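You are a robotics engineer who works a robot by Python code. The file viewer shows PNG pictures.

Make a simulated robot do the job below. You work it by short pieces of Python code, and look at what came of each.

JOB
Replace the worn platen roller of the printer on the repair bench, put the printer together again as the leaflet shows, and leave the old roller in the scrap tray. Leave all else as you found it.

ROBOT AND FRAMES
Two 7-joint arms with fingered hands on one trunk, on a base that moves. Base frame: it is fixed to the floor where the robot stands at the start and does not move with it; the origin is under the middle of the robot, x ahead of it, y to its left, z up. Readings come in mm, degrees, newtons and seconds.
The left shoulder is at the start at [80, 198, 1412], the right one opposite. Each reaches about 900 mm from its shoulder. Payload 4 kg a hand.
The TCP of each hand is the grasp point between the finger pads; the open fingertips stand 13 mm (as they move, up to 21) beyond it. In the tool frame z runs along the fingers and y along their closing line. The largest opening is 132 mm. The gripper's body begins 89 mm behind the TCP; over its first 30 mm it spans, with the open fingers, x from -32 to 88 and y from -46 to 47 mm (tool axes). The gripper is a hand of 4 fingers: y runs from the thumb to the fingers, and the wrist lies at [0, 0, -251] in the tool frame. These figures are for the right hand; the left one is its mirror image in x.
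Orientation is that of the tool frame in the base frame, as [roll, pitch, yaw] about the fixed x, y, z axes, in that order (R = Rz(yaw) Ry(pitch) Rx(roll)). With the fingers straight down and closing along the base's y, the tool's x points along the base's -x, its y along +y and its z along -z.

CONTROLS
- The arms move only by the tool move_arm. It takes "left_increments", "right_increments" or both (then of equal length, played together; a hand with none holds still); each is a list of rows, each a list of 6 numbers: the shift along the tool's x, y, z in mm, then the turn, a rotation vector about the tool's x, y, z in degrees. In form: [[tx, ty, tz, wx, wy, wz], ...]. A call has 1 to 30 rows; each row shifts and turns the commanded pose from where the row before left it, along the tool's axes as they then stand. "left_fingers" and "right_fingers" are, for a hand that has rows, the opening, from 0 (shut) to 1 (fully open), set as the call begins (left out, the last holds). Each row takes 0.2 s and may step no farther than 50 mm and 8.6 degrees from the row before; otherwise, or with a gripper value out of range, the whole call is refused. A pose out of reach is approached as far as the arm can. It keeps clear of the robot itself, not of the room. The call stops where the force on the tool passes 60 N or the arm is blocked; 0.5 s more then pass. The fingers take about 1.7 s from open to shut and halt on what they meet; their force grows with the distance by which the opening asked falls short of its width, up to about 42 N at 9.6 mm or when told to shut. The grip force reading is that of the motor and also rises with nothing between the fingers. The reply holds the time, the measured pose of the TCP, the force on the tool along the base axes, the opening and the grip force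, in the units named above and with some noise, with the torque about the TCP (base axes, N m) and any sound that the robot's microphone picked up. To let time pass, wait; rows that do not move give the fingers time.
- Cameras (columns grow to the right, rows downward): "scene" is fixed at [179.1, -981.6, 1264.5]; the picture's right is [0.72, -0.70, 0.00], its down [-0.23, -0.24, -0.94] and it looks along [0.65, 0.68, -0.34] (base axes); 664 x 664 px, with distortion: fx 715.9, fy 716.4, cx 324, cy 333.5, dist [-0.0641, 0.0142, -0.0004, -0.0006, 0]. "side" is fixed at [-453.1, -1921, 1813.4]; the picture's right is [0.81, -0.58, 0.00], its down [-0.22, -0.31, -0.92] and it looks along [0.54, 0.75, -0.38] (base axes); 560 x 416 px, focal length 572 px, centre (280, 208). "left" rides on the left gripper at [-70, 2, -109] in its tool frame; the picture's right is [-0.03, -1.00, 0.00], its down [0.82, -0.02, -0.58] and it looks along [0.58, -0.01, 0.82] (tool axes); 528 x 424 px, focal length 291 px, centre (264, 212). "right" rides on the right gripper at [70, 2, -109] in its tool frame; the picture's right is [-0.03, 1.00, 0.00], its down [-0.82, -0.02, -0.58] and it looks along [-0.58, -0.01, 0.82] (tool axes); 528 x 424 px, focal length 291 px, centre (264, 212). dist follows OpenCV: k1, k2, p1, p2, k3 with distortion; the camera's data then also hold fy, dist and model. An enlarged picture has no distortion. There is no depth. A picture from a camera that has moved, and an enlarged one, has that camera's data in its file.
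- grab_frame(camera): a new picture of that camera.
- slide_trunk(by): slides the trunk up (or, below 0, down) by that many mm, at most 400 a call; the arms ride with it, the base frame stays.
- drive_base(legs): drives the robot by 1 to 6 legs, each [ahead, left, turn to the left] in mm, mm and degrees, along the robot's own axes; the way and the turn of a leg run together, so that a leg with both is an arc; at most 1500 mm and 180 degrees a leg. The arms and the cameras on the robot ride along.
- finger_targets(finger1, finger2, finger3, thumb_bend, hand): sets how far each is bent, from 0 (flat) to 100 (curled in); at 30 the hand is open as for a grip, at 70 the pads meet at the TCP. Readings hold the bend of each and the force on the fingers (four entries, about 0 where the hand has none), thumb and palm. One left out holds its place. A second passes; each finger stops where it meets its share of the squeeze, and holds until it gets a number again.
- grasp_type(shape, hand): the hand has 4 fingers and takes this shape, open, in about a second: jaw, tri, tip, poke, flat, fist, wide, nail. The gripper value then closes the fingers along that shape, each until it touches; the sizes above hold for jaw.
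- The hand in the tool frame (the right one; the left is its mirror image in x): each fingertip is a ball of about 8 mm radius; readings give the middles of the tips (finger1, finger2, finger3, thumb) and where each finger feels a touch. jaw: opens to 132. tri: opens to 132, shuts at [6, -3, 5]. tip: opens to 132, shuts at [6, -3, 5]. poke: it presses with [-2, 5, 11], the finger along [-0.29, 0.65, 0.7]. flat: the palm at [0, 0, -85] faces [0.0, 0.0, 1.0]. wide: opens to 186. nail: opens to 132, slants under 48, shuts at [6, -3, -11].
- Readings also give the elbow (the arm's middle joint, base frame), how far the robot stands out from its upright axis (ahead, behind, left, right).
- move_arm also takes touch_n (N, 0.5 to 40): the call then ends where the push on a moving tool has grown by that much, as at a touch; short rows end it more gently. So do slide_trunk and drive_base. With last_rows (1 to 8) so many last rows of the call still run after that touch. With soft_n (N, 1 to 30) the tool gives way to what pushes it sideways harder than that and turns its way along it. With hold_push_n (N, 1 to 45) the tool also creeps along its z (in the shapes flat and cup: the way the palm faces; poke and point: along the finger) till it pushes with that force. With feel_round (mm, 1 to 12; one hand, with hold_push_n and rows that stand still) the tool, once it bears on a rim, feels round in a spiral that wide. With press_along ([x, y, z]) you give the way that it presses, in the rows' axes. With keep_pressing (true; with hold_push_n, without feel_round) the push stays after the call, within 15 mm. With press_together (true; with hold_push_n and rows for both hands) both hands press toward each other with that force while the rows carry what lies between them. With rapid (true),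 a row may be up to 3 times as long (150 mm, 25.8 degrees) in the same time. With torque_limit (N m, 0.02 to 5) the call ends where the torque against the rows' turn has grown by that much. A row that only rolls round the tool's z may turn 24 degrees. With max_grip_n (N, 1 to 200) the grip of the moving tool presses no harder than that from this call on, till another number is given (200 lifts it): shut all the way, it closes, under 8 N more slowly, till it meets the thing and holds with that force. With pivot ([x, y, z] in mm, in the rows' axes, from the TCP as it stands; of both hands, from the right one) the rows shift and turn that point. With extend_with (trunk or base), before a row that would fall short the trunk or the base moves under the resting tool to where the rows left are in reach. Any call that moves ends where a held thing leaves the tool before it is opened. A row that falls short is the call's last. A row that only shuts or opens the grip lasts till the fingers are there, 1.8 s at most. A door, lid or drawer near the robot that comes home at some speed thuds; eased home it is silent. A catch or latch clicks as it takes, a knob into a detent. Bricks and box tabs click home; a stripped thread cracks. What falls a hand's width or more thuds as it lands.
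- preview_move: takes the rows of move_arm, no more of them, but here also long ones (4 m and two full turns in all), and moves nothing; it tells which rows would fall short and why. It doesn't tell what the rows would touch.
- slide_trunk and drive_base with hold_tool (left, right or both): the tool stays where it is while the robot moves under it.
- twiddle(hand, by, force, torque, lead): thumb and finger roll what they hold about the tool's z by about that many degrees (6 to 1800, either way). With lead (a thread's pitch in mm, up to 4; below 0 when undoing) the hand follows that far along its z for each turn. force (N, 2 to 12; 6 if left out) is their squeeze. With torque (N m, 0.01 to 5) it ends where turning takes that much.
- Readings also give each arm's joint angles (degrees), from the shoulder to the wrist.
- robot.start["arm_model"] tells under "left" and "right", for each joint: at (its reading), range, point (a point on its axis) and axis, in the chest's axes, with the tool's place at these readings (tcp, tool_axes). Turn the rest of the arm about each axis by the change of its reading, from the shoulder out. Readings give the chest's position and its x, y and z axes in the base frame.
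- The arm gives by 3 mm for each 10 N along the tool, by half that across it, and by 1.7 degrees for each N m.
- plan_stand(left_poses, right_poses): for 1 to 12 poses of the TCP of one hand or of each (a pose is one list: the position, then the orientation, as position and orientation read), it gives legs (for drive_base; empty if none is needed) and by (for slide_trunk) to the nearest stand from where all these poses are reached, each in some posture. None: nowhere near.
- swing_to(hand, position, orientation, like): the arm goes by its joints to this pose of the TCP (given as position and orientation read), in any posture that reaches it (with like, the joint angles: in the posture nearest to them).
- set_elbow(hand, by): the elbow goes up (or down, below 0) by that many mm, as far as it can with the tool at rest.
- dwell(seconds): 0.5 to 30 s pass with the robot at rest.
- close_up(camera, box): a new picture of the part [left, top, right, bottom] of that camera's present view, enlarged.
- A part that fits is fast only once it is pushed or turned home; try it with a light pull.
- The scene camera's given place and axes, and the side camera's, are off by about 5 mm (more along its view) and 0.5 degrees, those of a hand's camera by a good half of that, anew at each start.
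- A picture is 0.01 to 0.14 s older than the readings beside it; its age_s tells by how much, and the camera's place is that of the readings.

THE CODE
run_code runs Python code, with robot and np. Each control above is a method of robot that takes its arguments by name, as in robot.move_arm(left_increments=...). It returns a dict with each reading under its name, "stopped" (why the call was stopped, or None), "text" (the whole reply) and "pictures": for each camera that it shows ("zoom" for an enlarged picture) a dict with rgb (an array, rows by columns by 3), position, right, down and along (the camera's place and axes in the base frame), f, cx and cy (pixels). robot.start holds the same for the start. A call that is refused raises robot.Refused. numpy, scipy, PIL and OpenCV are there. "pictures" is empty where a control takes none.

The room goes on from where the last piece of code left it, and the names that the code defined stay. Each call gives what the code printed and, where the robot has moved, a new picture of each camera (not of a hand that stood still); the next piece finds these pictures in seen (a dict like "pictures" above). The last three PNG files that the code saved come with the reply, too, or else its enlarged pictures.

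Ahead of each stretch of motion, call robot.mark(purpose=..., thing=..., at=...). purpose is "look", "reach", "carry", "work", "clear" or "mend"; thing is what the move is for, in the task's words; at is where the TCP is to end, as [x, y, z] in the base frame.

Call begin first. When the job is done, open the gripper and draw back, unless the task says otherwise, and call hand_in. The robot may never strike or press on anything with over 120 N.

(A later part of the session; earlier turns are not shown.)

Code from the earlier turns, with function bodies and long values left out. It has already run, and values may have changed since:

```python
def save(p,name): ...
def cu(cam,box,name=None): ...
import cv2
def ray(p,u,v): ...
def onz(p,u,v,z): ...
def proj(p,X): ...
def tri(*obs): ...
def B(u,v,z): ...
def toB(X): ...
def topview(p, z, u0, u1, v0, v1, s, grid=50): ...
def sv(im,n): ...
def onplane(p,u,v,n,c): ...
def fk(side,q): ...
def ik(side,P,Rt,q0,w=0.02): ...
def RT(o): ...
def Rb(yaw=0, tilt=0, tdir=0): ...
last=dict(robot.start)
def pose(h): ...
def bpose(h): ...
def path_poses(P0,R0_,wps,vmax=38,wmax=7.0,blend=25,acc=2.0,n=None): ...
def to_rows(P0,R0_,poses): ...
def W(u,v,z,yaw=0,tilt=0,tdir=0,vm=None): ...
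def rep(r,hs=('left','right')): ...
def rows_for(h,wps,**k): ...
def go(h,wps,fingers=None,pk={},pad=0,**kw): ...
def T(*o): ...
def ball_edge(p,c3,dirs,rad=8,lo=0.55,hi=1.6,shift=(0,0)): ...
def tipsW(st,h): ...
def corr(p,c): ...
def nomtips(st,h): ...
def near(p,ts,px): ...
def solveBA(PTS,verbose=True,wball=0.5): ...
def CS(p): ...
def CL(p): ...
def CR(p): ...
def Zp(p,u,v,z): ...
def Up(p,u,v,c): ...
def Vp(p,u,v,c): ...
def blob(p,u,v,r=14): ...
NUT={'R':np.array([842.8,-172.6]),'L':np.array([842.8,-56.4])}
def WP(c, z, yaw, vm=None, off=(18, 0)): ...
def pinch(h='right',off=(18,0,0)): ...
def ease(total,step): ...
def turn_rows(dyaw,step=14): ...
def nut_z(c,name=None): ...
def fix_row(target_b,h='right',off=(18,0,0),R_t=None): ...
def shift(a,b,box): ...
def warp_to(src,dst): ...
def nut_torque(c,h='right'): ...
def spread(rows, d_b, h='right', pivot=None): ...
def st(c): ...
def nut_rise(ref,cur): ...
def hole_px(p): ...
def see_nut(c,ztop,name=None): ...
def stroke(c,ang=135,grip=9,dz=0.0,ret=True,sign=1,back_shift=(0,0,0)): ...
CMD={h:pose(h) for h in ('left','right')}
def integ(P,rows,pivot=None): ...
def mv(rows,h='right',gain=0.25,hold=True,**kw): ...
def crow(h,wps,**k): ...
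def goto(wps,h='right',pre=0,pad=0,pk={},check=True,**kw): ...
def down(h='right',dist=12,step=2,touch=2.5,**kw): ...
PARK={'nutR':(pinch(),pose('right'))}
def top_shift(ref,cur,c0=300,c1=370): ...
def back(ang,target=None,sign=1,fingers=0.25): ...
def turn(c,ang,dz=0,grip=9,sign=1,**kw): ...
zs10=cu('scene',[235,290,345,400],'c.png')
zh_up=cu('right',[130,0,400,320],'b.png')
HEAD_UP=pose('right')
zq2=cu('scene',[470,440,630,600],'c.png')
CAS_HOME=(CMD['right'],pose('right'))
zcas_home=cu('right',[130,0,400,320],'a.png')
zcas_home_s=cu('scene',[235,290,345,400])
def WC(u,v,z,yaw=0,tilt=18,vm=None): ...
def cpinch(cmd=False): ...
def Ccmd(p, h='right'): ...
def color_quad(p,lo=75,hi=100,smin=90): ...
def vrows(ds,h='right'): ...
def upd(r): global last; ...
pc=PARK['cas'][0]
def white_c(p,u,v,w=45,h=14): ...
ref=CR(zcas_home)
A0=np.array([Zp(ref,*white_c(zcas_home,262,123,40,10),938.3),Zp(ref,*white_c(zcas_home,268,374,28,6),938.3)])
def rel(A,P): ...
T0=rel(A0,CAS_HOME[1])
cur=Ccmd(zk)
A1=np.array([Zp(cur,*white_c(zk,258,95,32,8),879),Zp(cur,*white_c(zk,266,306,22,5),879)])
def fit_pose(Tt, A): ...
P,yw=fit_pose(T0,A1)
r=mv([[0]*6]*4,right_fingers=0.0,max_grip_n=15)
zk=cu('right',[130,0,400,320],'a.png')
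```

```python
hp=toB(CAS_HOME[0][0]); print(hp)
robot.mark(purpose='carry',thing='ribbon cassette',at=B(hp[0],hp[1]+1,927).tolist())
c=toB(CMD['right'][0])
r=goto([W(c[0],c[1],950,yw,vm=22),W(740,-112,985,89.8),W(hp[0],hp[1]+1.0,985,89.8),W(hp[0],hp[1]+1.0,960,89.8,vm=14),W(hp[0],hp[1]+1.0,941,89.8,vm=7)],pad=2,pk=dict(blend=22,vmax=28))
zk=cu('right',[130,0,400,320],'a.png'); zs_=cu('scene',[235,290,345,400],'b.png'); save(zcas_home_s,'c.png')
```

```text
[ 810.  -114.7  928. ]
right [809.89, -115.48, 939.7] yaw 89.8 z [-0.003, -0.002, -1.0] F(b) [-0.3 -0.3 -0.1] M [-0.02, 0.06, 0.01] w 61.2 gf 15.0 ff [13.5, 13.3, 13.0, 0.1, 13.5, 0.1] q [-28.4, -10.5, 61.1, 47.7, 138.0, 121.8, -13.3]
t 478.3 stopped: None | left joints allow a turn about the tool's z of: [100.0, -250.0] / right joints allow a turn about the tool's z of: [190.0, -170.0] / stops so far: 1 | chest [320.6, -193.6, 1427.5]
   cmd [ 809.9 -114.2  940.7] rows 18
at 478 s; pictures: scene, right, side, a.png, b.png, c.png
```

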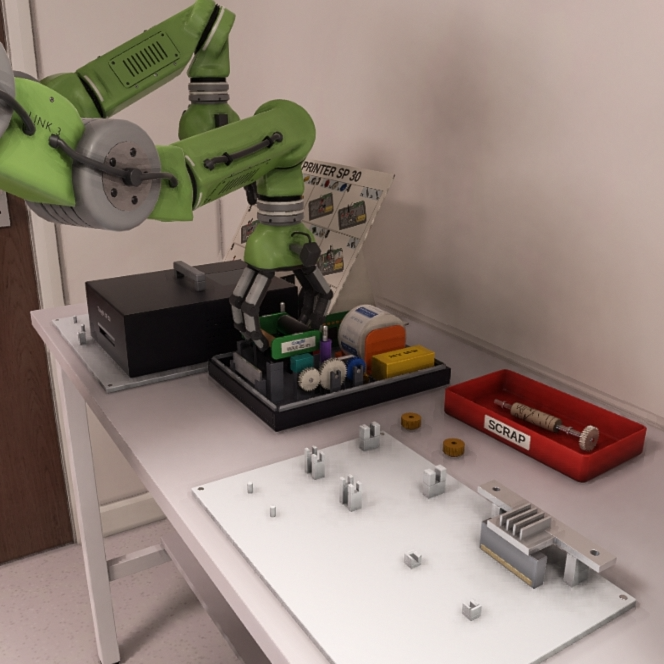

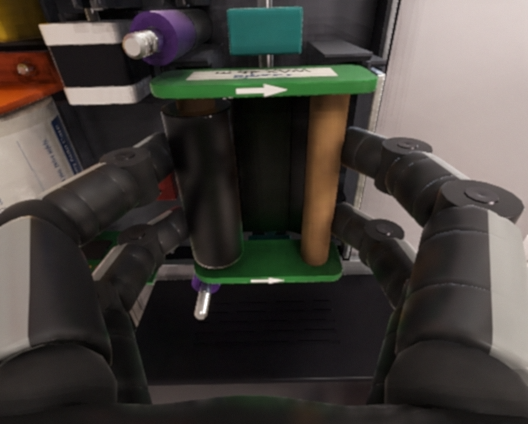

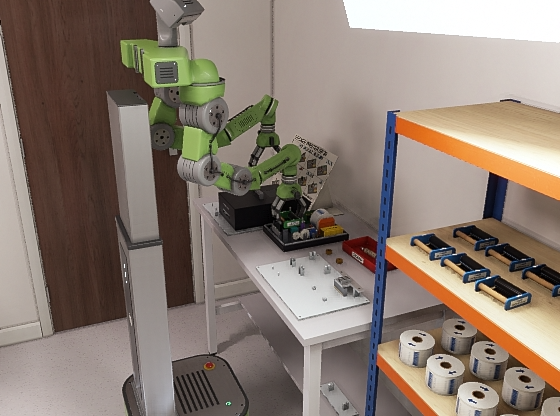

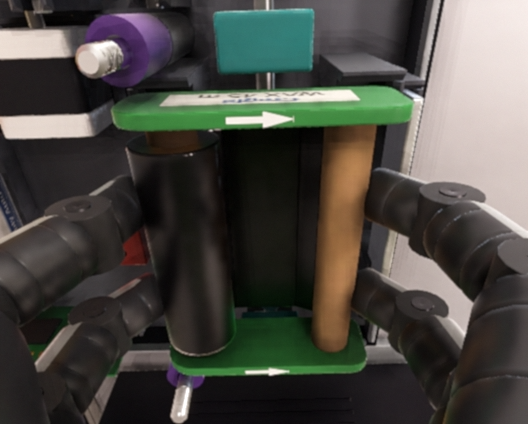

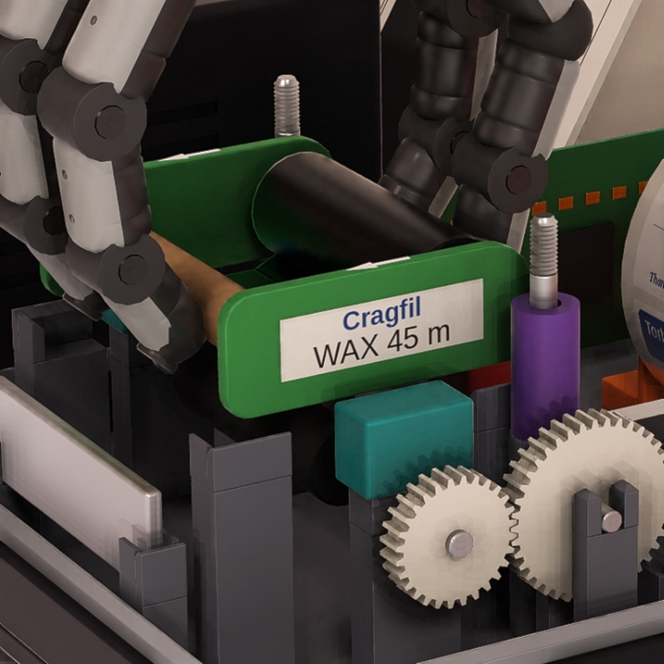

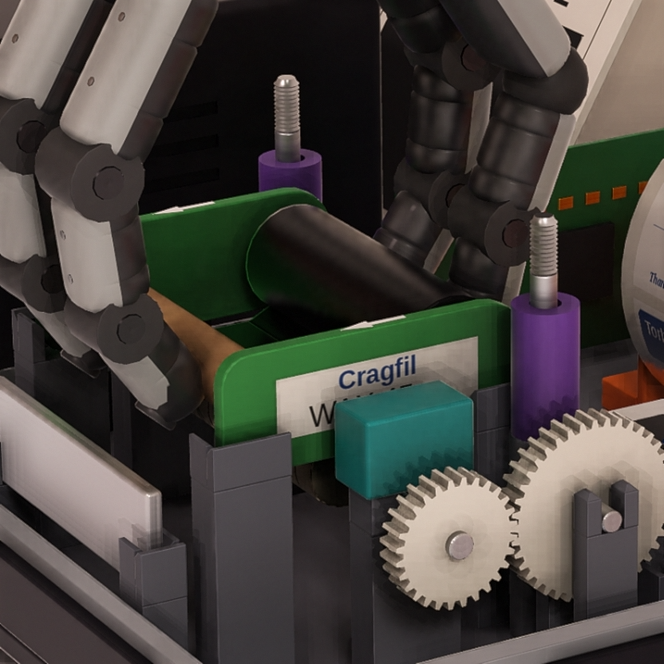

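```python
cur=Ccmd(zk); ref=CR(zcas_home)
dzs=12.6
capn=(Zp(cur,218,74,924.3)+Zp(cur,312,71,924.3))/2; capr=(Zp(ref,210,84,924.3)+Zp(ref,313,81,924.3))/2
an=Zp(cur,*white_c(zk,262,120,40,10),938.3+dzs); af=Zp(cur,*white_c(zk,268,372,28,8),938.3+dzs)
print('near arrow - cap: now',an-capn,'home',A0[0]-capr,' far-near now',af-an,'home',A0[1]-A0[0])
print(shift(zcas_home_s,dict(rgb=np.roll(zs_['rgb'],58,0)),(335,355,420,392)),shift(zcas_home_s,dict(rgb=np.roll(zs_['rgb'],52,0)),(150,200,200,222)))
```

```text
near arrow - cap: now [ 1.6  6.5 26.6] home [ 0.4  6.5 14. ]  far-near now [ 0.4 89.   0. ] home [-0.  87.2  0. ]
(np.float32(4.64), np.float32(-0.9), 0.778) (np.float32(5.66), np.float32(-1.01), 0.99)
at 478 s; pictures: none, as the robot has not moved
```

```python
robot.mark(purpose='work',thing='ribbon cassette',at=B(808.9,-114.2,927).tolist())
r=mv(spread([[0]*6]*2,(-1.1,-0.2,-1.5))+vrows([-2,-2,-2,-2,-1.5,-1.5,-1,-1,-1,-1,-0.8,-0.8,-0.8,-0.8]),touch_n=10,hold=False); rep(r,('right',)); print(last.get('right_touch'))
zk=cu('right',[130,0,400,320],'a.png'); zs_=cu('scene',[235,290,345,400],'b.png')
print(shift(zcas_home_s,zs_,(335,355,420,380)),shift(zcas_home_s,zs_,(150,200,200,222)),shift(zcas_home_s,zs_,(430,295,500,330)))
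```

```text
right [809.8, -113.66, 928.1] yaw 89.7 z [-0.003, 0.0, -1.0] F(b) [-0.4 -0.2  1.5] M [0.03, 0.03, -0.05] w 61.2 gf 15.3 ff [14.2, 14.1, 14.2, 0.0, 13.7, 0.0] q [-28.4, -9.9, 58.7, 47.8, 139.5, 119.3, -11.9]
t 482.1 stopped: stopped in row 16 (right hand): the force on the tool changed by as much as was asked; the commanded pose now lies on the row's line, as far along as the tool got | right joints allow a turn about the tool's z of: [190.0, -170.0] / stops so far: 1 / stopped in row 16 (right hand): the force on the tool changed by as much as was asked; the commanded pose now lies on the row's line, as far along as the tool got | chest [319.4, -193.7, 1428.0]
[[18.3, 32.9, 4.7], [-17.8, 32.3, 5.4], [-18.4, -33.5, 4.6], [18.4, -34.0, 5.3]]
(np.float32(2.81), np.float32(0.12), 0.985) (np.float32(4.03), np.float32(0.93), 0.995) (np.float32(1.36), np.float32(0.74), 0.955)
at 482 s; pictures: scene, right, side, a.png, b.png
```

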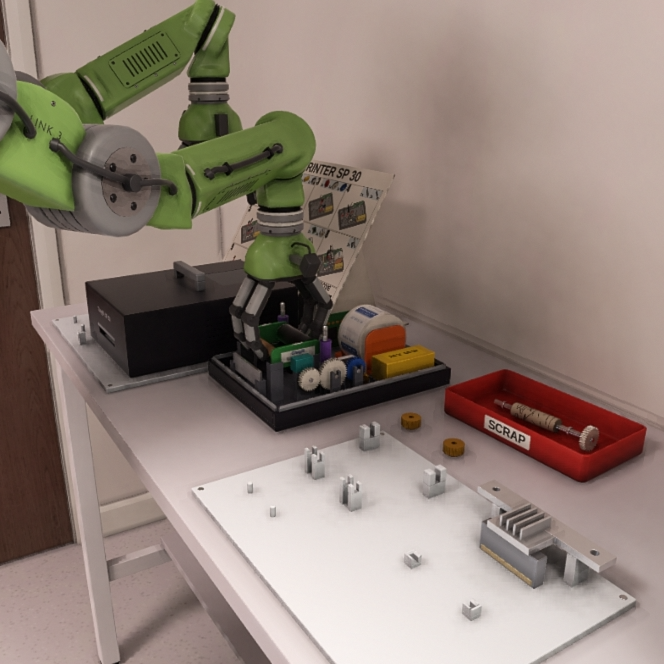

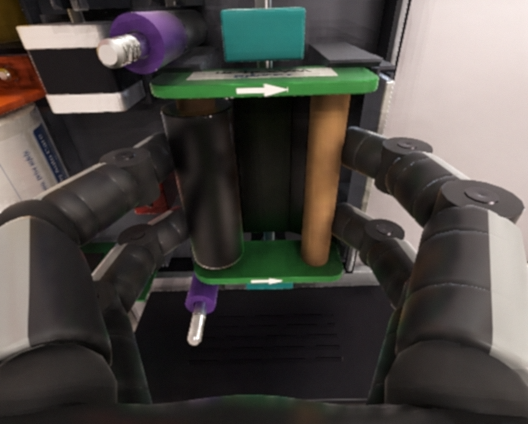

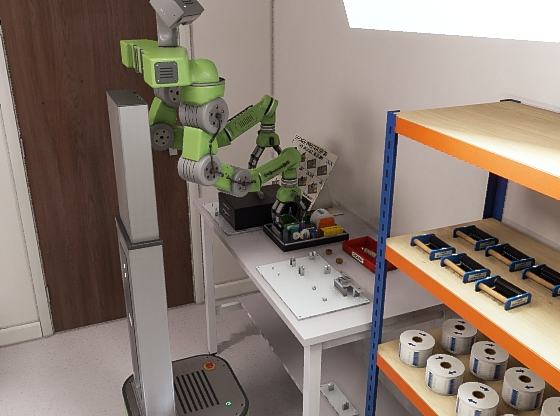

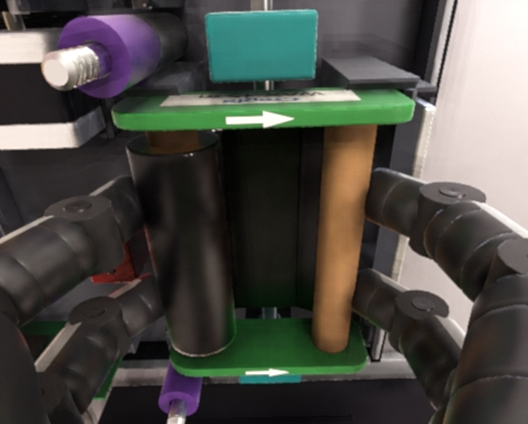

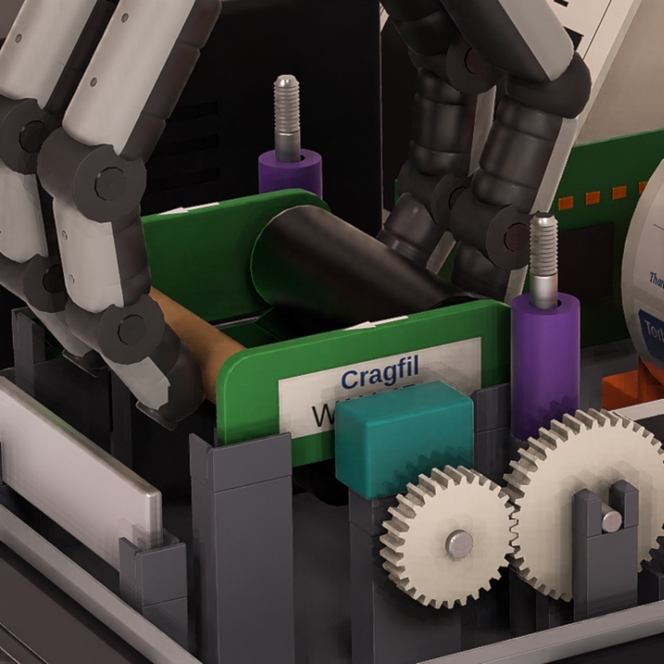

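```python
robot.mark(purpose='reach',thing='print head',at=B(815,-558,895).tolist())
c=toB(CMD['right'][0])
r=goto([W(c[0],c[1],988,90,vm=20),W(812,-300,990,90),W(815,-558,965,90),W(815,-558,935,90,vm=14)],pre=1,pad=1,pk=dict(blend=22,vmax=36),right_fingers=0.62,max_grip_n=200)
zk=cu('right',[130,0,400,320],'a.png'); zs_=cu('scene',[235,290,345,400],'b.png')
```

```text
right [815.93, -558.83, 933.7] yaw 90.2 z [0.005, -0.003, -1.0] F(b) [-0.4  0.8  0.2] M [-0.01, 0.02, -0.01] w 81.4 gf 0.0 ff [0.0, 0.1, 0.1, 0.0, 0.0, 0.1] q [32.0, -5.5, 61.9, 37.5, 141.9, 114.7, -70.2]
t 488.2 stopped: None | left joints allow a turn about the tool's z of: [100.0, -250.0] / right joints allow a turn about the tool's z of: [250.0, -110.0] / stops so far: 1 | chest [319.3, -194.7, 1431.4]
   cmd [ 815.2 -558.2  934.7] rows 22
at 488 s; pictures: scene, right, side, a.png, b.png
```

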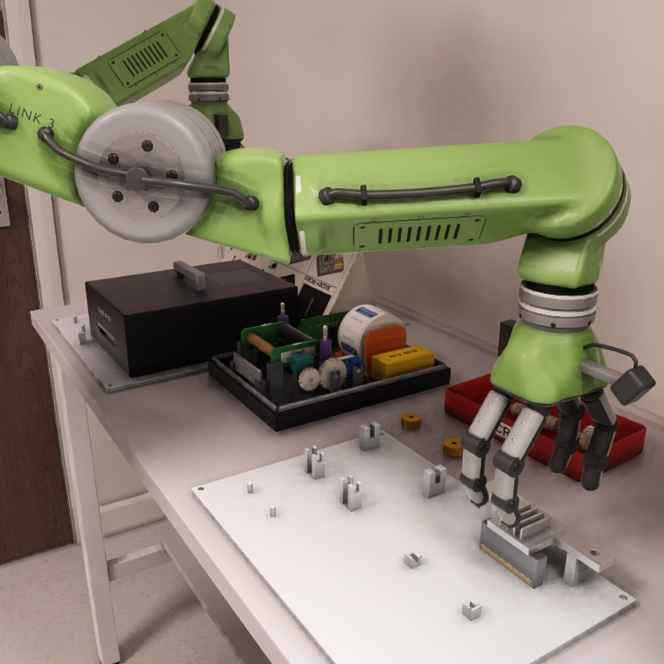

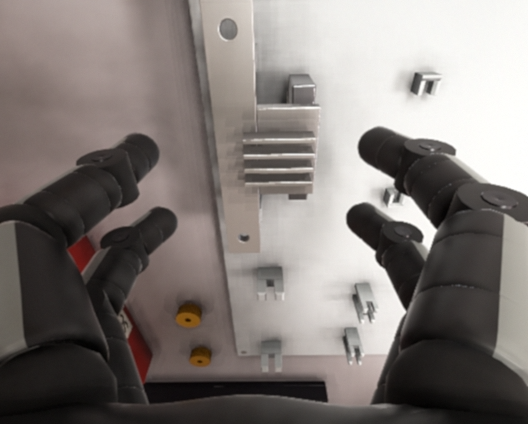

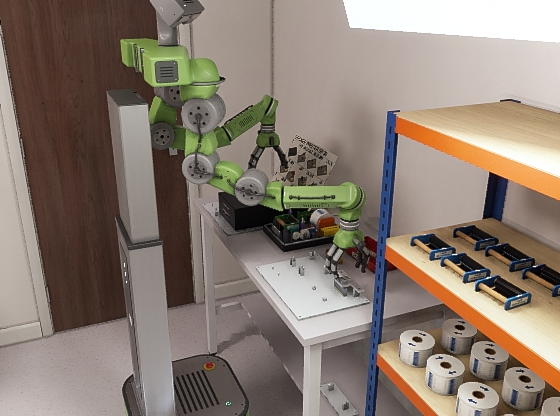

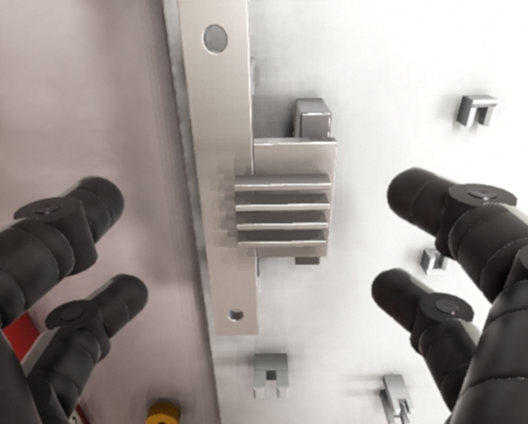

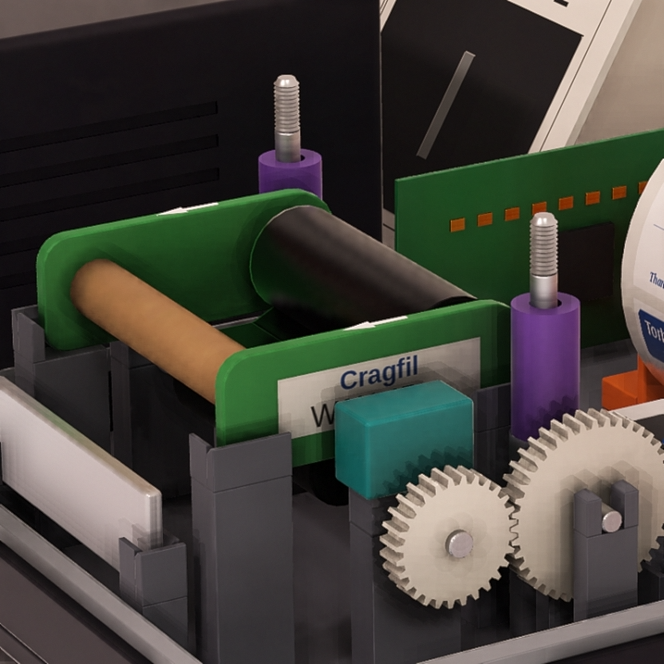

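```python
cur=Ccmd(zk); s=CS(zq2)
H1=T((cur,215.7,38.3),(s,513,464)); H2=T((cur,235.7,315),(s,107.5,200.5)); print(H1,H2)
print('plate front near corner',T((cur,337,144),(s,246,446)),'bar far rear',T((cur,217,334),(s,100,162)))
ref=CR(zh_up); pu=toB(HEAD_UP[0]); 
HR=np.array([Zp(ref,187.5,45,pu[2]-0.5),Zp(ref,225,374,pu[2]-0.5)]); TH0=rel(HR,HEAD_UP); print(TH0,np.linalg.norm(HR[0]-HR[1]))
for z in (893,894.5):
    A1=np.array([Zp(cur,215.7,38.3,z),Zp(cur,235.7,315,z)]); print(z,A1,np.linalg.norm(A1[0]-A1[1]),fit_pose(TH0,A1))
```

```text
(array([ 828.2, -618.9,  894.1]), [1.4, 1.4]) (array([ 828.4, -503.7,  895.9]), [1.5, 1.5])
plate front near corner (array([ 786.2, -585.3,  894.8]), [2.1, 2.1]) bar far rear (array([ 838.6, -491.1,  896.2]), [1.1, 1.1])
[[ 60.4 -14.2   0.5]
 [-56.7 -15.    0.5]] 117.12282152463209
893 [[ 827.5 -617.7  893. ]
 [ 828.5 -499.4  893. ]] 118.30527800414228 (array([ 813.5, -556.7,  893.5]), np.float64(89.91216707548693))
894.5 [[ 827.4 -617.8  894.5]
 [ 828.4 -500.6  894.5]] 117.11233515591728 (array([ 813.3, -557.4,  895. ]), np.float64(89.91216707548693))
at 488 s; pictures: none, as the robot has not moved
```

```python
r=goto([W(813.3,-557.4,915,89.9),W(813.3,-557.4,895.6,89.9,vm=7)],pad=1,pk=dict(vmax=10,blend=5),check=False,right_fingers=0.54)
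r=mv([[0]*6]*4,right_fingers=0.0,max_grip_n=25); rep(r,('right',)); print(last['right_fingertips'],last.get('right_touch'))
robot.mark(purpose='carry',thing='print head',at=B(825.5,-112.5,946.3).tolist())
r=mv(vrows([2,4,6,8,8,6])); rep(r,('right',)); print(last['right_fingertips'],last.get('right_touch'))
zk=cu('right',[130,0,400,320],'a.png'); save(zh_up,'b.png')
```

```text
right [812.99, -556.61, 895.2] yaw 90.2 z [0.004, -0.003, -1.0] F(b) [ 0.1  0.3 -0.4] M [-0.01, 0.03, -0.01] w 70.4 gf 0.0 ff [0.1, 0.0, 0.0, 0.0, 0.0, 0.0] q [32.1, -3.6, 55.4, 37.3, 145.5, 107.6, -66.6]
t 489.8 stopped: None | left joints allow a turn about the tool's z of: [100.0, -250.0] / right joints allow a turn about the tool's z of: [240.0, -110.0] / stops so far: 1 | chest [319.3, -194.8, 1431.4]
   cmd [ 813.2 -557.2  895.5] rows 8
right [812.85, -556.43, 894.7] yaw 90.2 z [0.003, -0.002, -1.0] F(b) [-0.1 -0.2 -0.1] M [-0.04, -0.04, -0.04] w 47.5 gf 25.6 ff [22.8, 22.4, 20.9, 0.1, 24.2, 0.0] q [32.1, -3.7, 55.3, 37.3, 145.6, 107.6, -66.6]
t 491.8 stopped: None | left joints allow a turn about the tool's z of: [100.0, -250.0] / right joints allow a turn about the tool's z of: [240.0, -110.0] / stops so far: 1 | chest [319.4, -194.9, 1431.4]
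[[17.9, 33.0, 5.2], [-17.8, 32.6, 4.7], [-18.0, -31.0, 4.5], [18.5, -30.4, 4.7]] [[18.2, 27.9, 5.4], [-17.7, 28.2, 4.7], [-17.6, -25.5, 5.5], [17.6, -25.9, 5.1]]
right [813.97, -558.75, 929.9] yaw 90.2 z [0.005, -0.003, -1.0] F(b) [-0.4  0.6 -1.5] M [0.01, 0.01, 0.03] w 47.5 gf 24.9 ff [22.8, 22.5, 21.0, 0.0, 24.1, 0.1] q [32.1, -5.8, 61.1, 38.3, 142.2, 114.2, -70.0]
t 493.4 stopped: None | left joints allow a turn about the tool's z of: [100.0, -250.0] / right joints allow a turn about the tool's z of: [250.0, -110.0] / stops so far: 1 | chest [319.3, -194.9, 1431.4]
[[17.9, 33.0, 5.2], [-17.8, 32.6, 4.7], [-18.0, -31.0, 4.5], [18.5, -30.4, 4.7]] [[17.7, 28.2, 4.8], [-18.1, 27.7, 5.0], [-18.0, -26.3, 4.9], [18.0, -26.0, 5.2]]
at 493 s; pictures: scene, right, side, a.png, b.png
```

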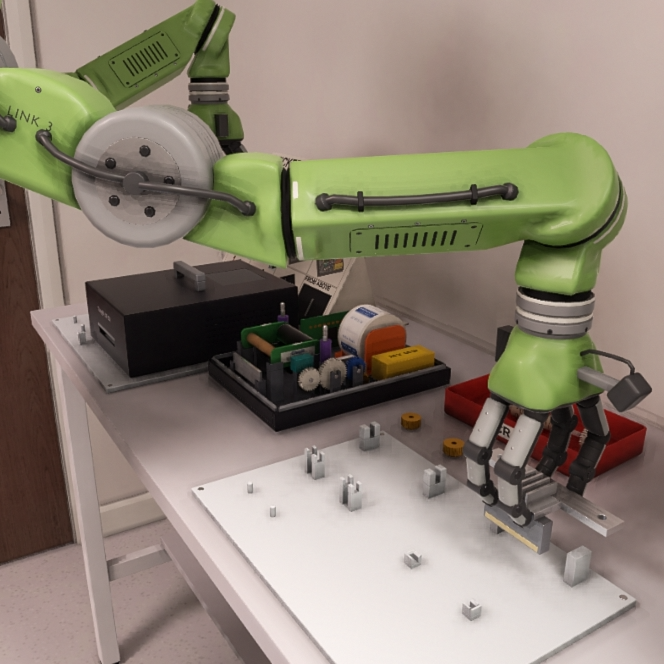

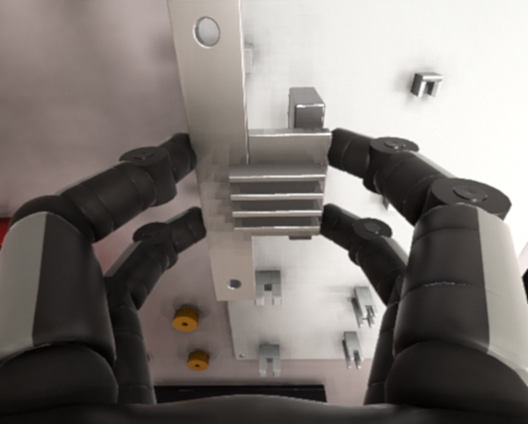

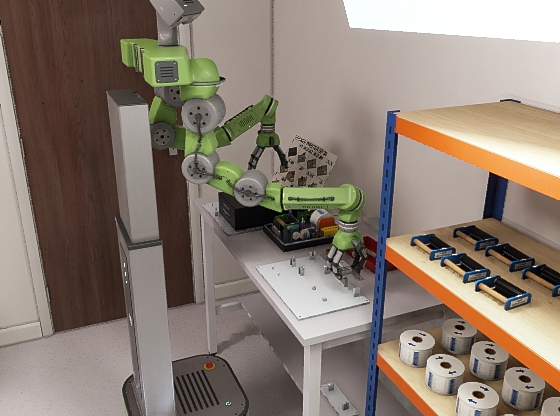

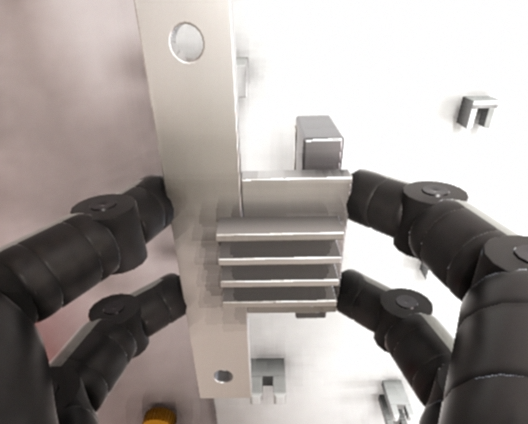

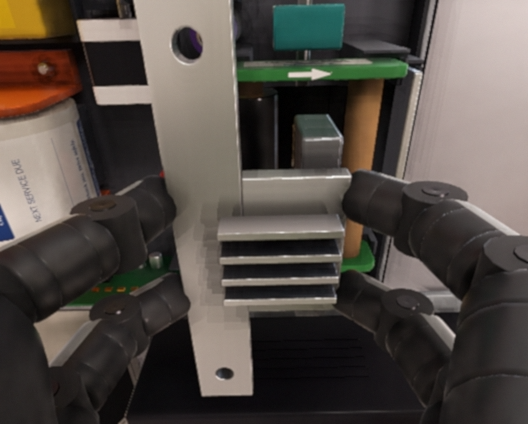

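```python
r=goto([W(814,-540,985,90,vm=26),W(825.6,-200,1000,90.1),W(825.6,-112.7,998,90.1,vm=24),W(825.6,-112.7,970,90.1,vm=8)],pad=2,pk=dict(blend=16,vmax=34))
zk=cu('right',[160,0,260,80],'a.png'); zk2=cu('right',[195,240,285,312],'c.png'); zs_=cu('scene',[262,280,352,370],'b.png')
```

```text
right [826.32, -113.82, 970.0] yaw 89.8 z [-0.002, 0.0, -1.0] F(b) [-0.  -0.4 -1.6] M [-0.03, -0.01, 0.02] w 47.3 gf 24.9 ff [22.7, 22.4, 21.1, 0.0, 23.9, 0.0] q [-27.4, -5.7, 57.8, 51.0, 133.3, 129.6, -19.2]
t 498.9 stopped: None | left joints allow a turn about the tool's z of: [100.0, -250.0] / right joints allow a turn about the tool's z of: [210.0, -160.0] / stops so far: 1 | chest [319.6, -192.6, 1429.2]
   cmd [ 825.8 -113.   970. ] rows 24
at 499 s; pictures: scene, right, side, a.png, c.png, b.png
```

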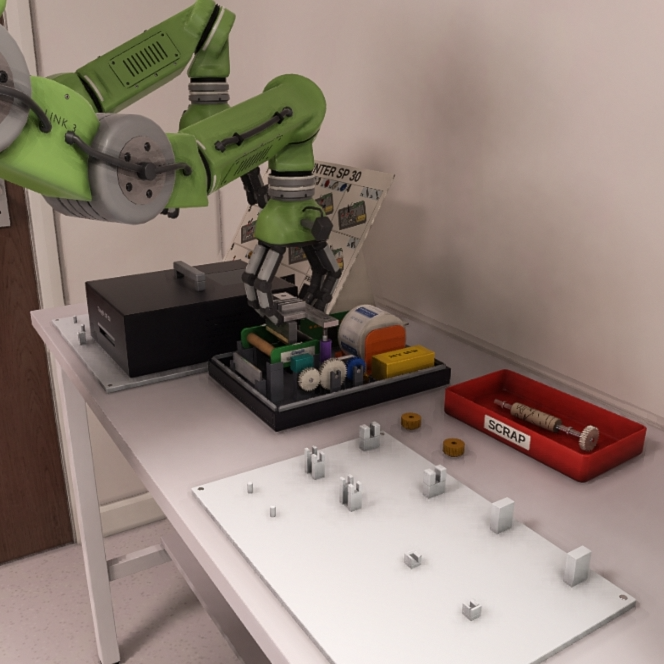

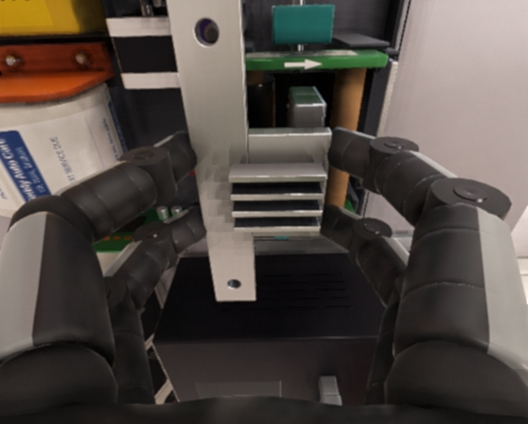

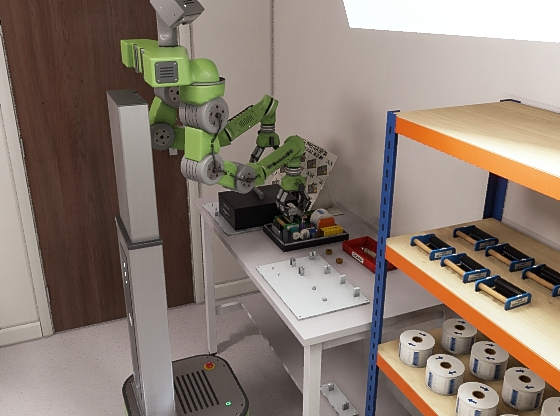

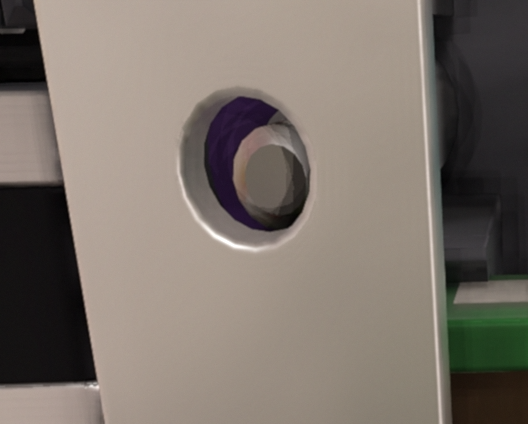

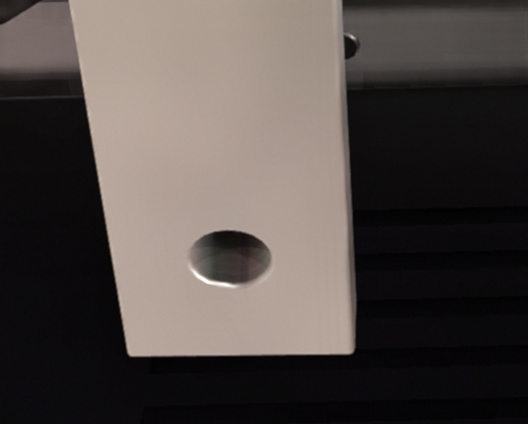

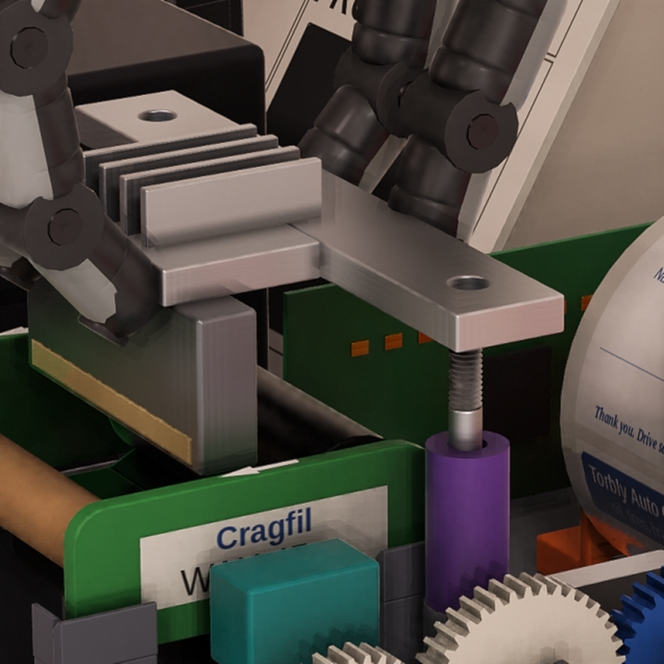

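```python
import inspect
print(NUT,PARK)
print(bpose('right'))
```

```text
{'R': array([ 840.8, -172.6]), 'L': array([841.5, -56.3])} {'nutR': (array([ 894.7, -289.4,  865. ]), (array([ 805.5, -491.7,  865. ]), array([[ 0.3,  0.9,  0. ],
       [ 0.9, -0.3, -0. ],
       [ 0. ,  0. , -1. ]]))), 'nutL': (array([ 894.6, -369.3,  865.3]), (array([ 798.3, -535.2,  865.4]), array([[-0.2, -1. ,  0. ],
       [-1. ,  0.2,  0. ],
       [-0. ,  0. , -1. ]]))), 'head': (array([ 814.1, -557.6,  895.1]), (array([ 675.4, -719.4,  895.1]), array([[-0.2, -1. , -0. ],
       [-1. ,  0.2,  0. ],
       [-0. ,  0. , -1. ]])), (array([ 673.8, -719.6,  895.7]), array([[-0.2, -1. , -0. ],
       [-1. ,  0.2,  0. ],
       [ 0. ,  0. , -1. ]]))), 'cas': (array([ 663.6, -110.2,  869. ]), (array([ 624.5, -250.1,  869. ]), array([[-0.2, -1. , -0. ],
       [-1. ,  0.2,  0. ],
       [ 0. ,  0. , -1. ]]))), 'capL': (array([ 701.8, -201.6,  864.3]), (array([ 627. , -344.3,  874.7]), array([[-0.9,  0.2, -0.3],
       [ 0.2,  1. ,  0.1],
       [ 0.3,  0. , -0.9]]))), 'capR': (array([ 697.6, -254.1,  865.3]), (array([ 611.6, -394.6,  875.6]), array([[-0.9,  0.2, -0.3],
       [ 0.2,  1. ,  0.1],
       [ 0.3, -0. , -1. ]])))}
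(array([ 826.3, -113.8,  970. ]), 89.8, [-0.002, 0.0, -1.0])
at 499 s; pictures: none, as the robot has not moved
```

```python
a=cu('scene',[235,280,355,400]); b=cu('right',[150,0,290,112]); 
f=robot.grab_frame(camera='right')['pictures']['right']
save(a,'a'); save(b,'b'); save(f,'f')
print(toB(CMD['right'][0]))
```

```text
Traceback (most recent call last):
  File "code125", line 3, in <module>
    save(a,'a'); save(b,'b'); save(f,'f')
    ~~~~^^^^^^^
  File "code1", line 5, in save
    Image.fromarray(p['rgb']).save(name)
    ~~~~~~~~~~~~~~~~~~~~~~~~~~~~~~^^^^^^
ValueError: unknown file extension:
at 499 s; pictures: 510_zoom.png, 511_zoom.png
```

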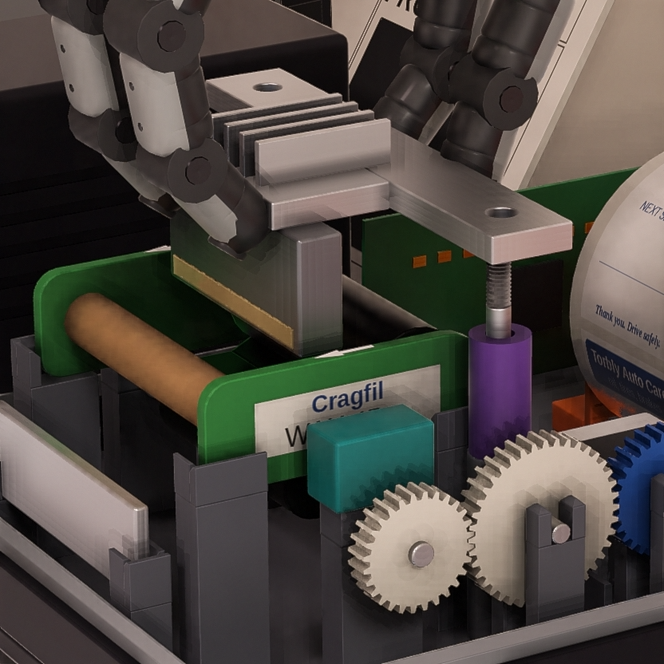

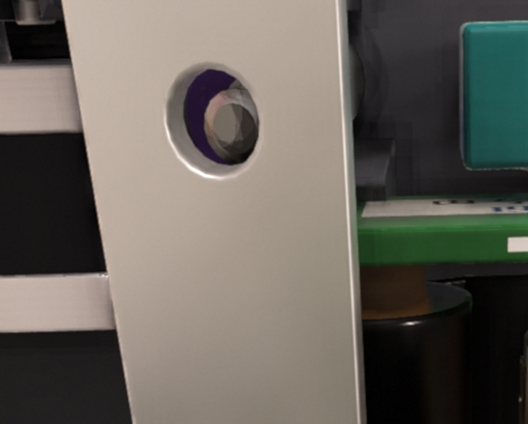

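```python
print('hole',Zp(CR(b),212,121,970.5),'stud',Zp(CR(b),228,124,960))
print('hole',Zp(CR(zk),245,168,970.5),'stud',Zp(CR(zk),268,176,960))
print('far',Zp(CR(zk2),230,258,970.5))
print('scene near hole',Zp(CS(a),501,213,970.5), 'far',Zp(CS(a),267,87,970.5))
print('scene stud',Zp(CS(a),499,331,940))
save(f,'f.png')
```

```text
hole [ 841.3 -174.2  970.5] stud [ 841.6 -173.3  960. ]
hole [ 841.2 -174.3  970.5] stud [ 841.5 -173.1  960. ]
far [842.7 -58.5 970.5]
scene near hole [ 840.7 -175.3  970.5] far [843.2 -56.7 970.5]
scene stud [ 842.  -172.4  940. ]
at 499 s; pictures: f.png
```

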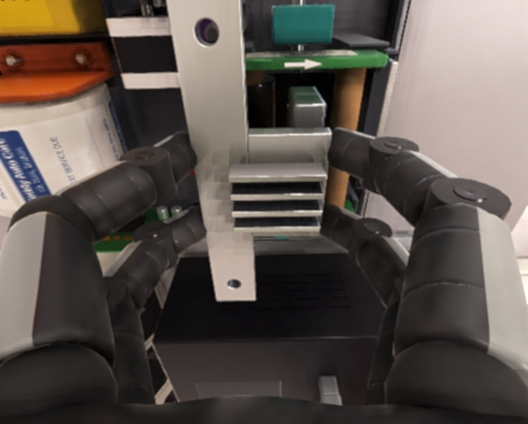

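```python
robot.mark(purpose='carry',thing='print head',at=B(825.8,-112.2,946).tolist())
R_=CMD['right'][1]
ds=[(0,0.8,-2),(0,0,-2.5),(0,0,-2.5),(0,0,-2.5),(0,0,-2.5),(0,0,-3),(0,0,-3)]
rows=[list(map(float,R_.T@B(*d)))+[0,0,0] for d in ds]
r=mv(rows,touch_n=5,hold=False); rep(r,('right',)); print(toB(CMD['right'][0]))
a2=cu('scene',[235,290,345,400],'a2.png')
```

```text
right [825.02, -111.64, 952.6] yaw 89.9 z [-0.003, 0.0, -1.0] F(b) [-0.6 -0.2 -1.7] M [-0.02, -0.04, -0.01] w 47.3 gf 24.9 ff [22.8, 22.5, 21.2, 0.1, 23.9, 0.0] q [-27.7, -4.8, 54.6, 51.2, 135.5, 126.2, -16.8]
t 500.7 stopped: None | right joints allow a turn about the tool's z of: [200.0, -160.0] / stops so far: 1 | chest [319.6, -192.7, 1429.2]
[ 825.6 -112.   952.1]
at 501 s; pictures: scene, right, side, a2.png
```

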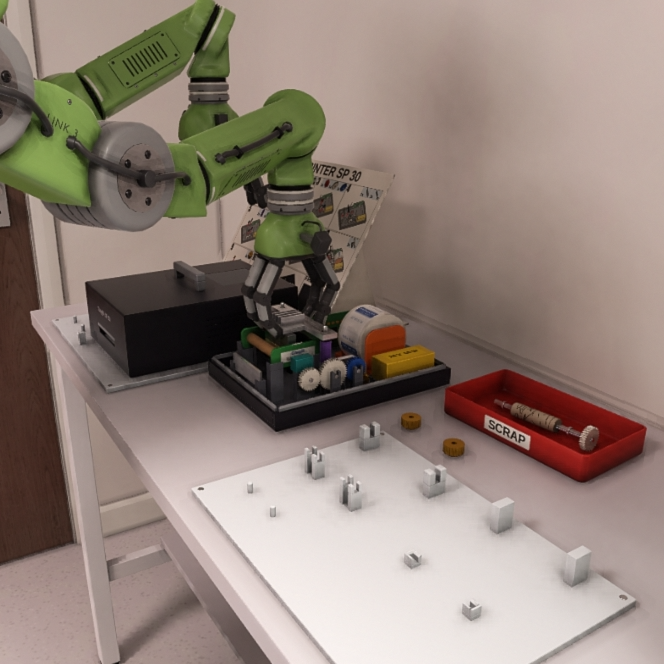

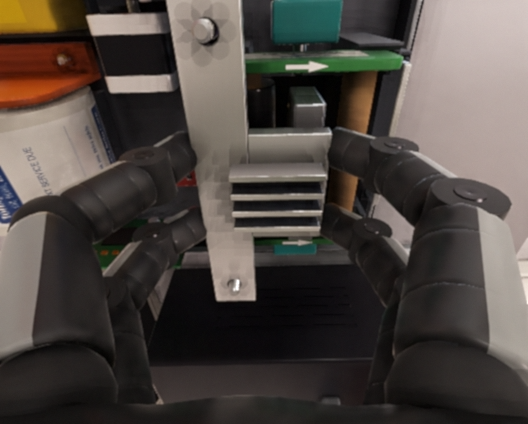

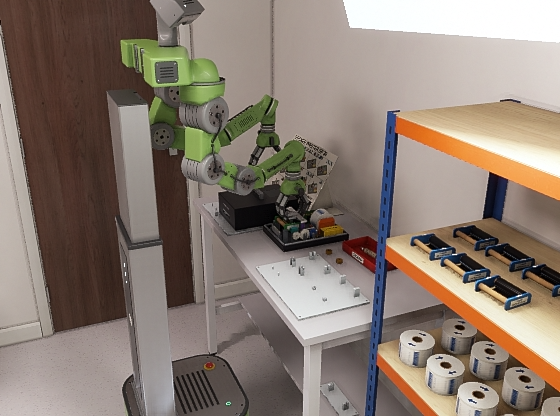

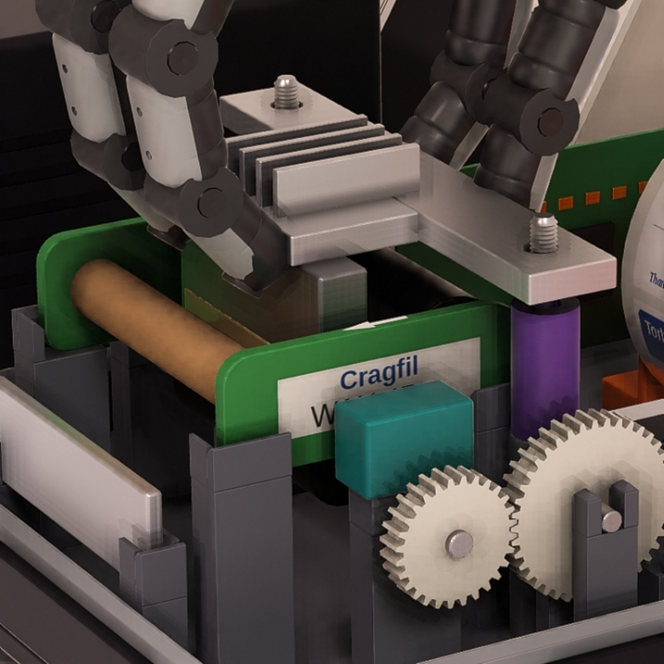

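```python
r=down('right',dist=12,step=1.5,touch=4); print(toB(CMD['right'][0]))
a3=cu('scene',[235,290,345,400],'a3.png'); save(zs10,'ref.png')
```

```text
right [827.28, -111.66, 945.1] yaw 89.9 z [-0.002, -0.002, -1.0] F(b) [-0.8 -0.3 -1.3] M [-0.02, 0.02, 0.05] w 47.3 gf 24.9 ff [22.9, 23.2, 21.8, 0.0, 23.9, 0.0] q [-27.6, -4.4, 53.5, 51.2, 136.2, 124.9, -16.2]
t 502.7 stopped: stopped in row 7 (right hand): the force on the tool changed by as much as was asked; the commanded pose now lies on the row's line, as far along as the tool got | right joints allow a turn about the tool's z of: [200.0, -160.0] / stops so far: 1 / stopped in row 7 (right hand): the force on the tool changed by as much as was asked; the commanded pose now lies on the row's line, as far along as the tool got | chest [319.6, -192.6, 1429.2]
[ 827.3 -111.7  945.1]
at 503 s; pictures: scene, right, side, a3.png, ref.png
```

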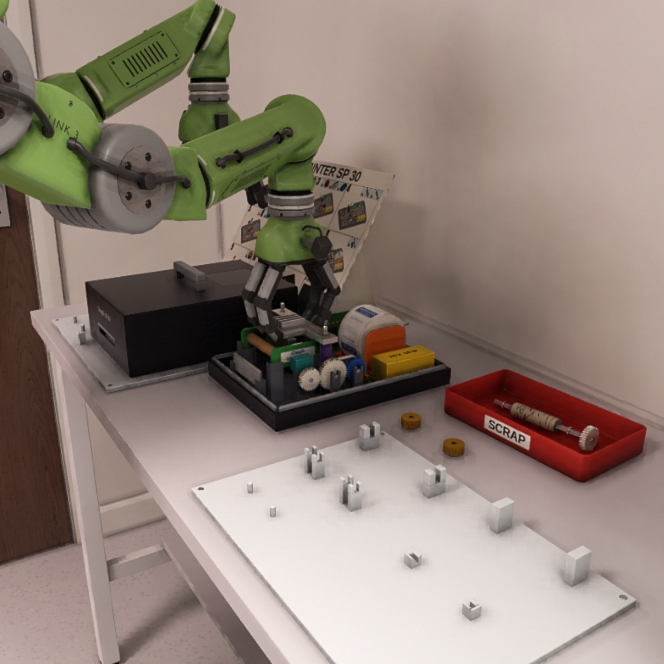

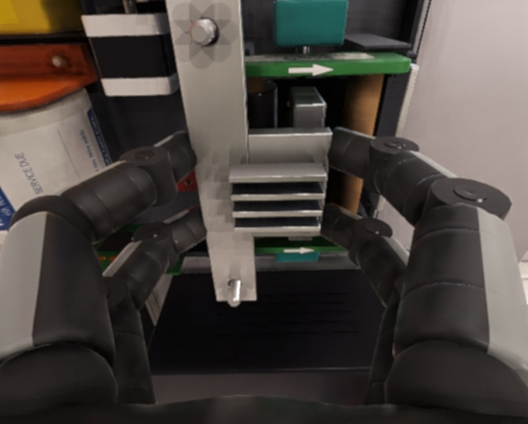

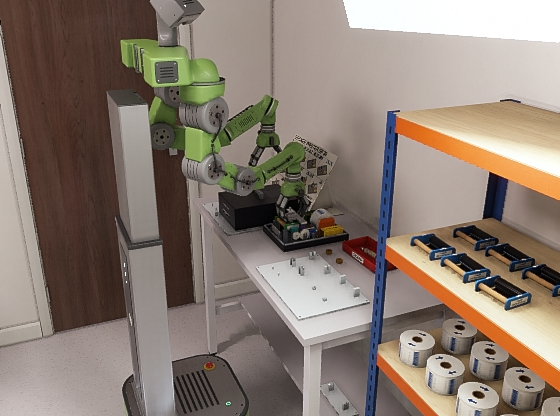

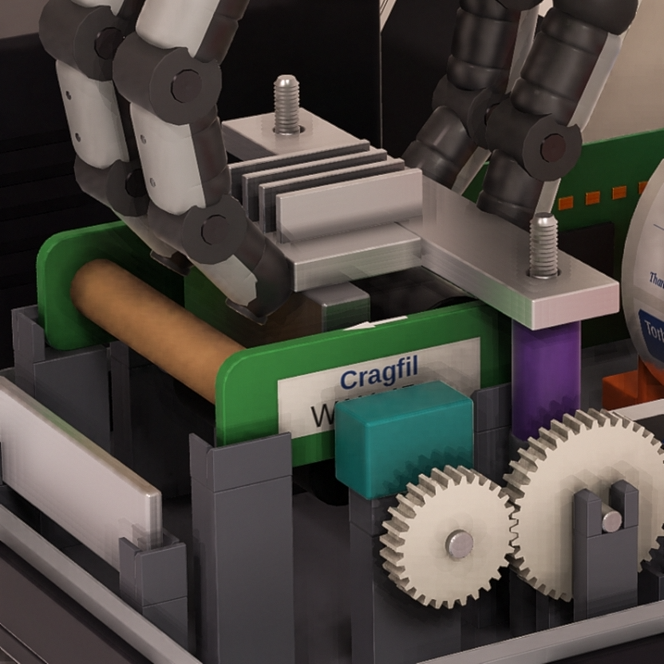

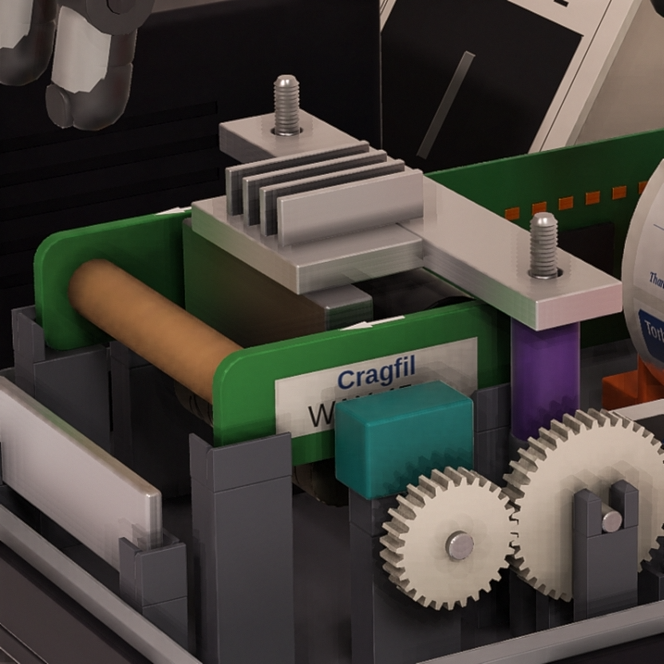

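```python
robot.mark(purpose='clear',thing='print head',at=B(827,-112,1005).tolist())
r=mv([[0]*6]*3+vrows([2,5,9,12]),right_fingers=0.53,max_grip_n=200); rep(r,('right',))
cL=PARK['nutL'][0][:2]; cR=PARK['nutR'][0][:2]
w=WP(cL,925,90)
robot.mark(purpose='reach',thing='left thumb nut',at=w[0].tolist())
r=goto([W(828,-118,1015,90),W(865,-270,1015,90),w],'right',right_fingers=0.45)
a4=cu('scene',[235,290,345,400],'a4.png'); n1=cu('scene',[390,395,480,485],'n1.png')
```

```text
right [828.36, -112.85, 971.9] yaw 89.8 z [-0.002, 0.0, -1.0] F(b) [ 0.2  0.6 -0.3] M [0.04, -0.01, 0.01] w 69.5 gf 0.0 ff [0.0, 0.0, 0.0, 0.1, 0.0, 0.0] q [-27.3, -5.7, 58.0, 51.2, 132.8, 130.3, -19.7]
t 505.3 stopped: None | left joints allow a turn about the tool's z of: [100.0, -250.0] / right joints allow a turn about the tool's z of: [200.0, -160.0] / stops so far: 1 | chest [319.3, -192.6, 1429.2]
right [895.38, -352.04, 923.6] yaw 89.9 z [0.0, 0.002, -1.0] F(b) [-0.5 -0.2  0.8] M [-0.02, -0.0, -0.02] w 59.1 gf 0.2 ff [0.0, 0.1, 0.0, 0.1, 0.0, 0.0] q [4.2, 1.0, 49.4, 45.8, 140.2, 118.3, -44.2]
t 508.1 stopped: None | left joints allow a turn about the tool's z of: [100.0, -250.0] / right joints allow a turn about the tool's z of: [220.0, -130.0] / stops so far: 1 | chest [320.1, -193.6, 1426.0]
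   cmd [ 894.8 -351.5  924.6] rows 11
at 508 s; pictures: scene, right, side, a4.png, n1.png
```

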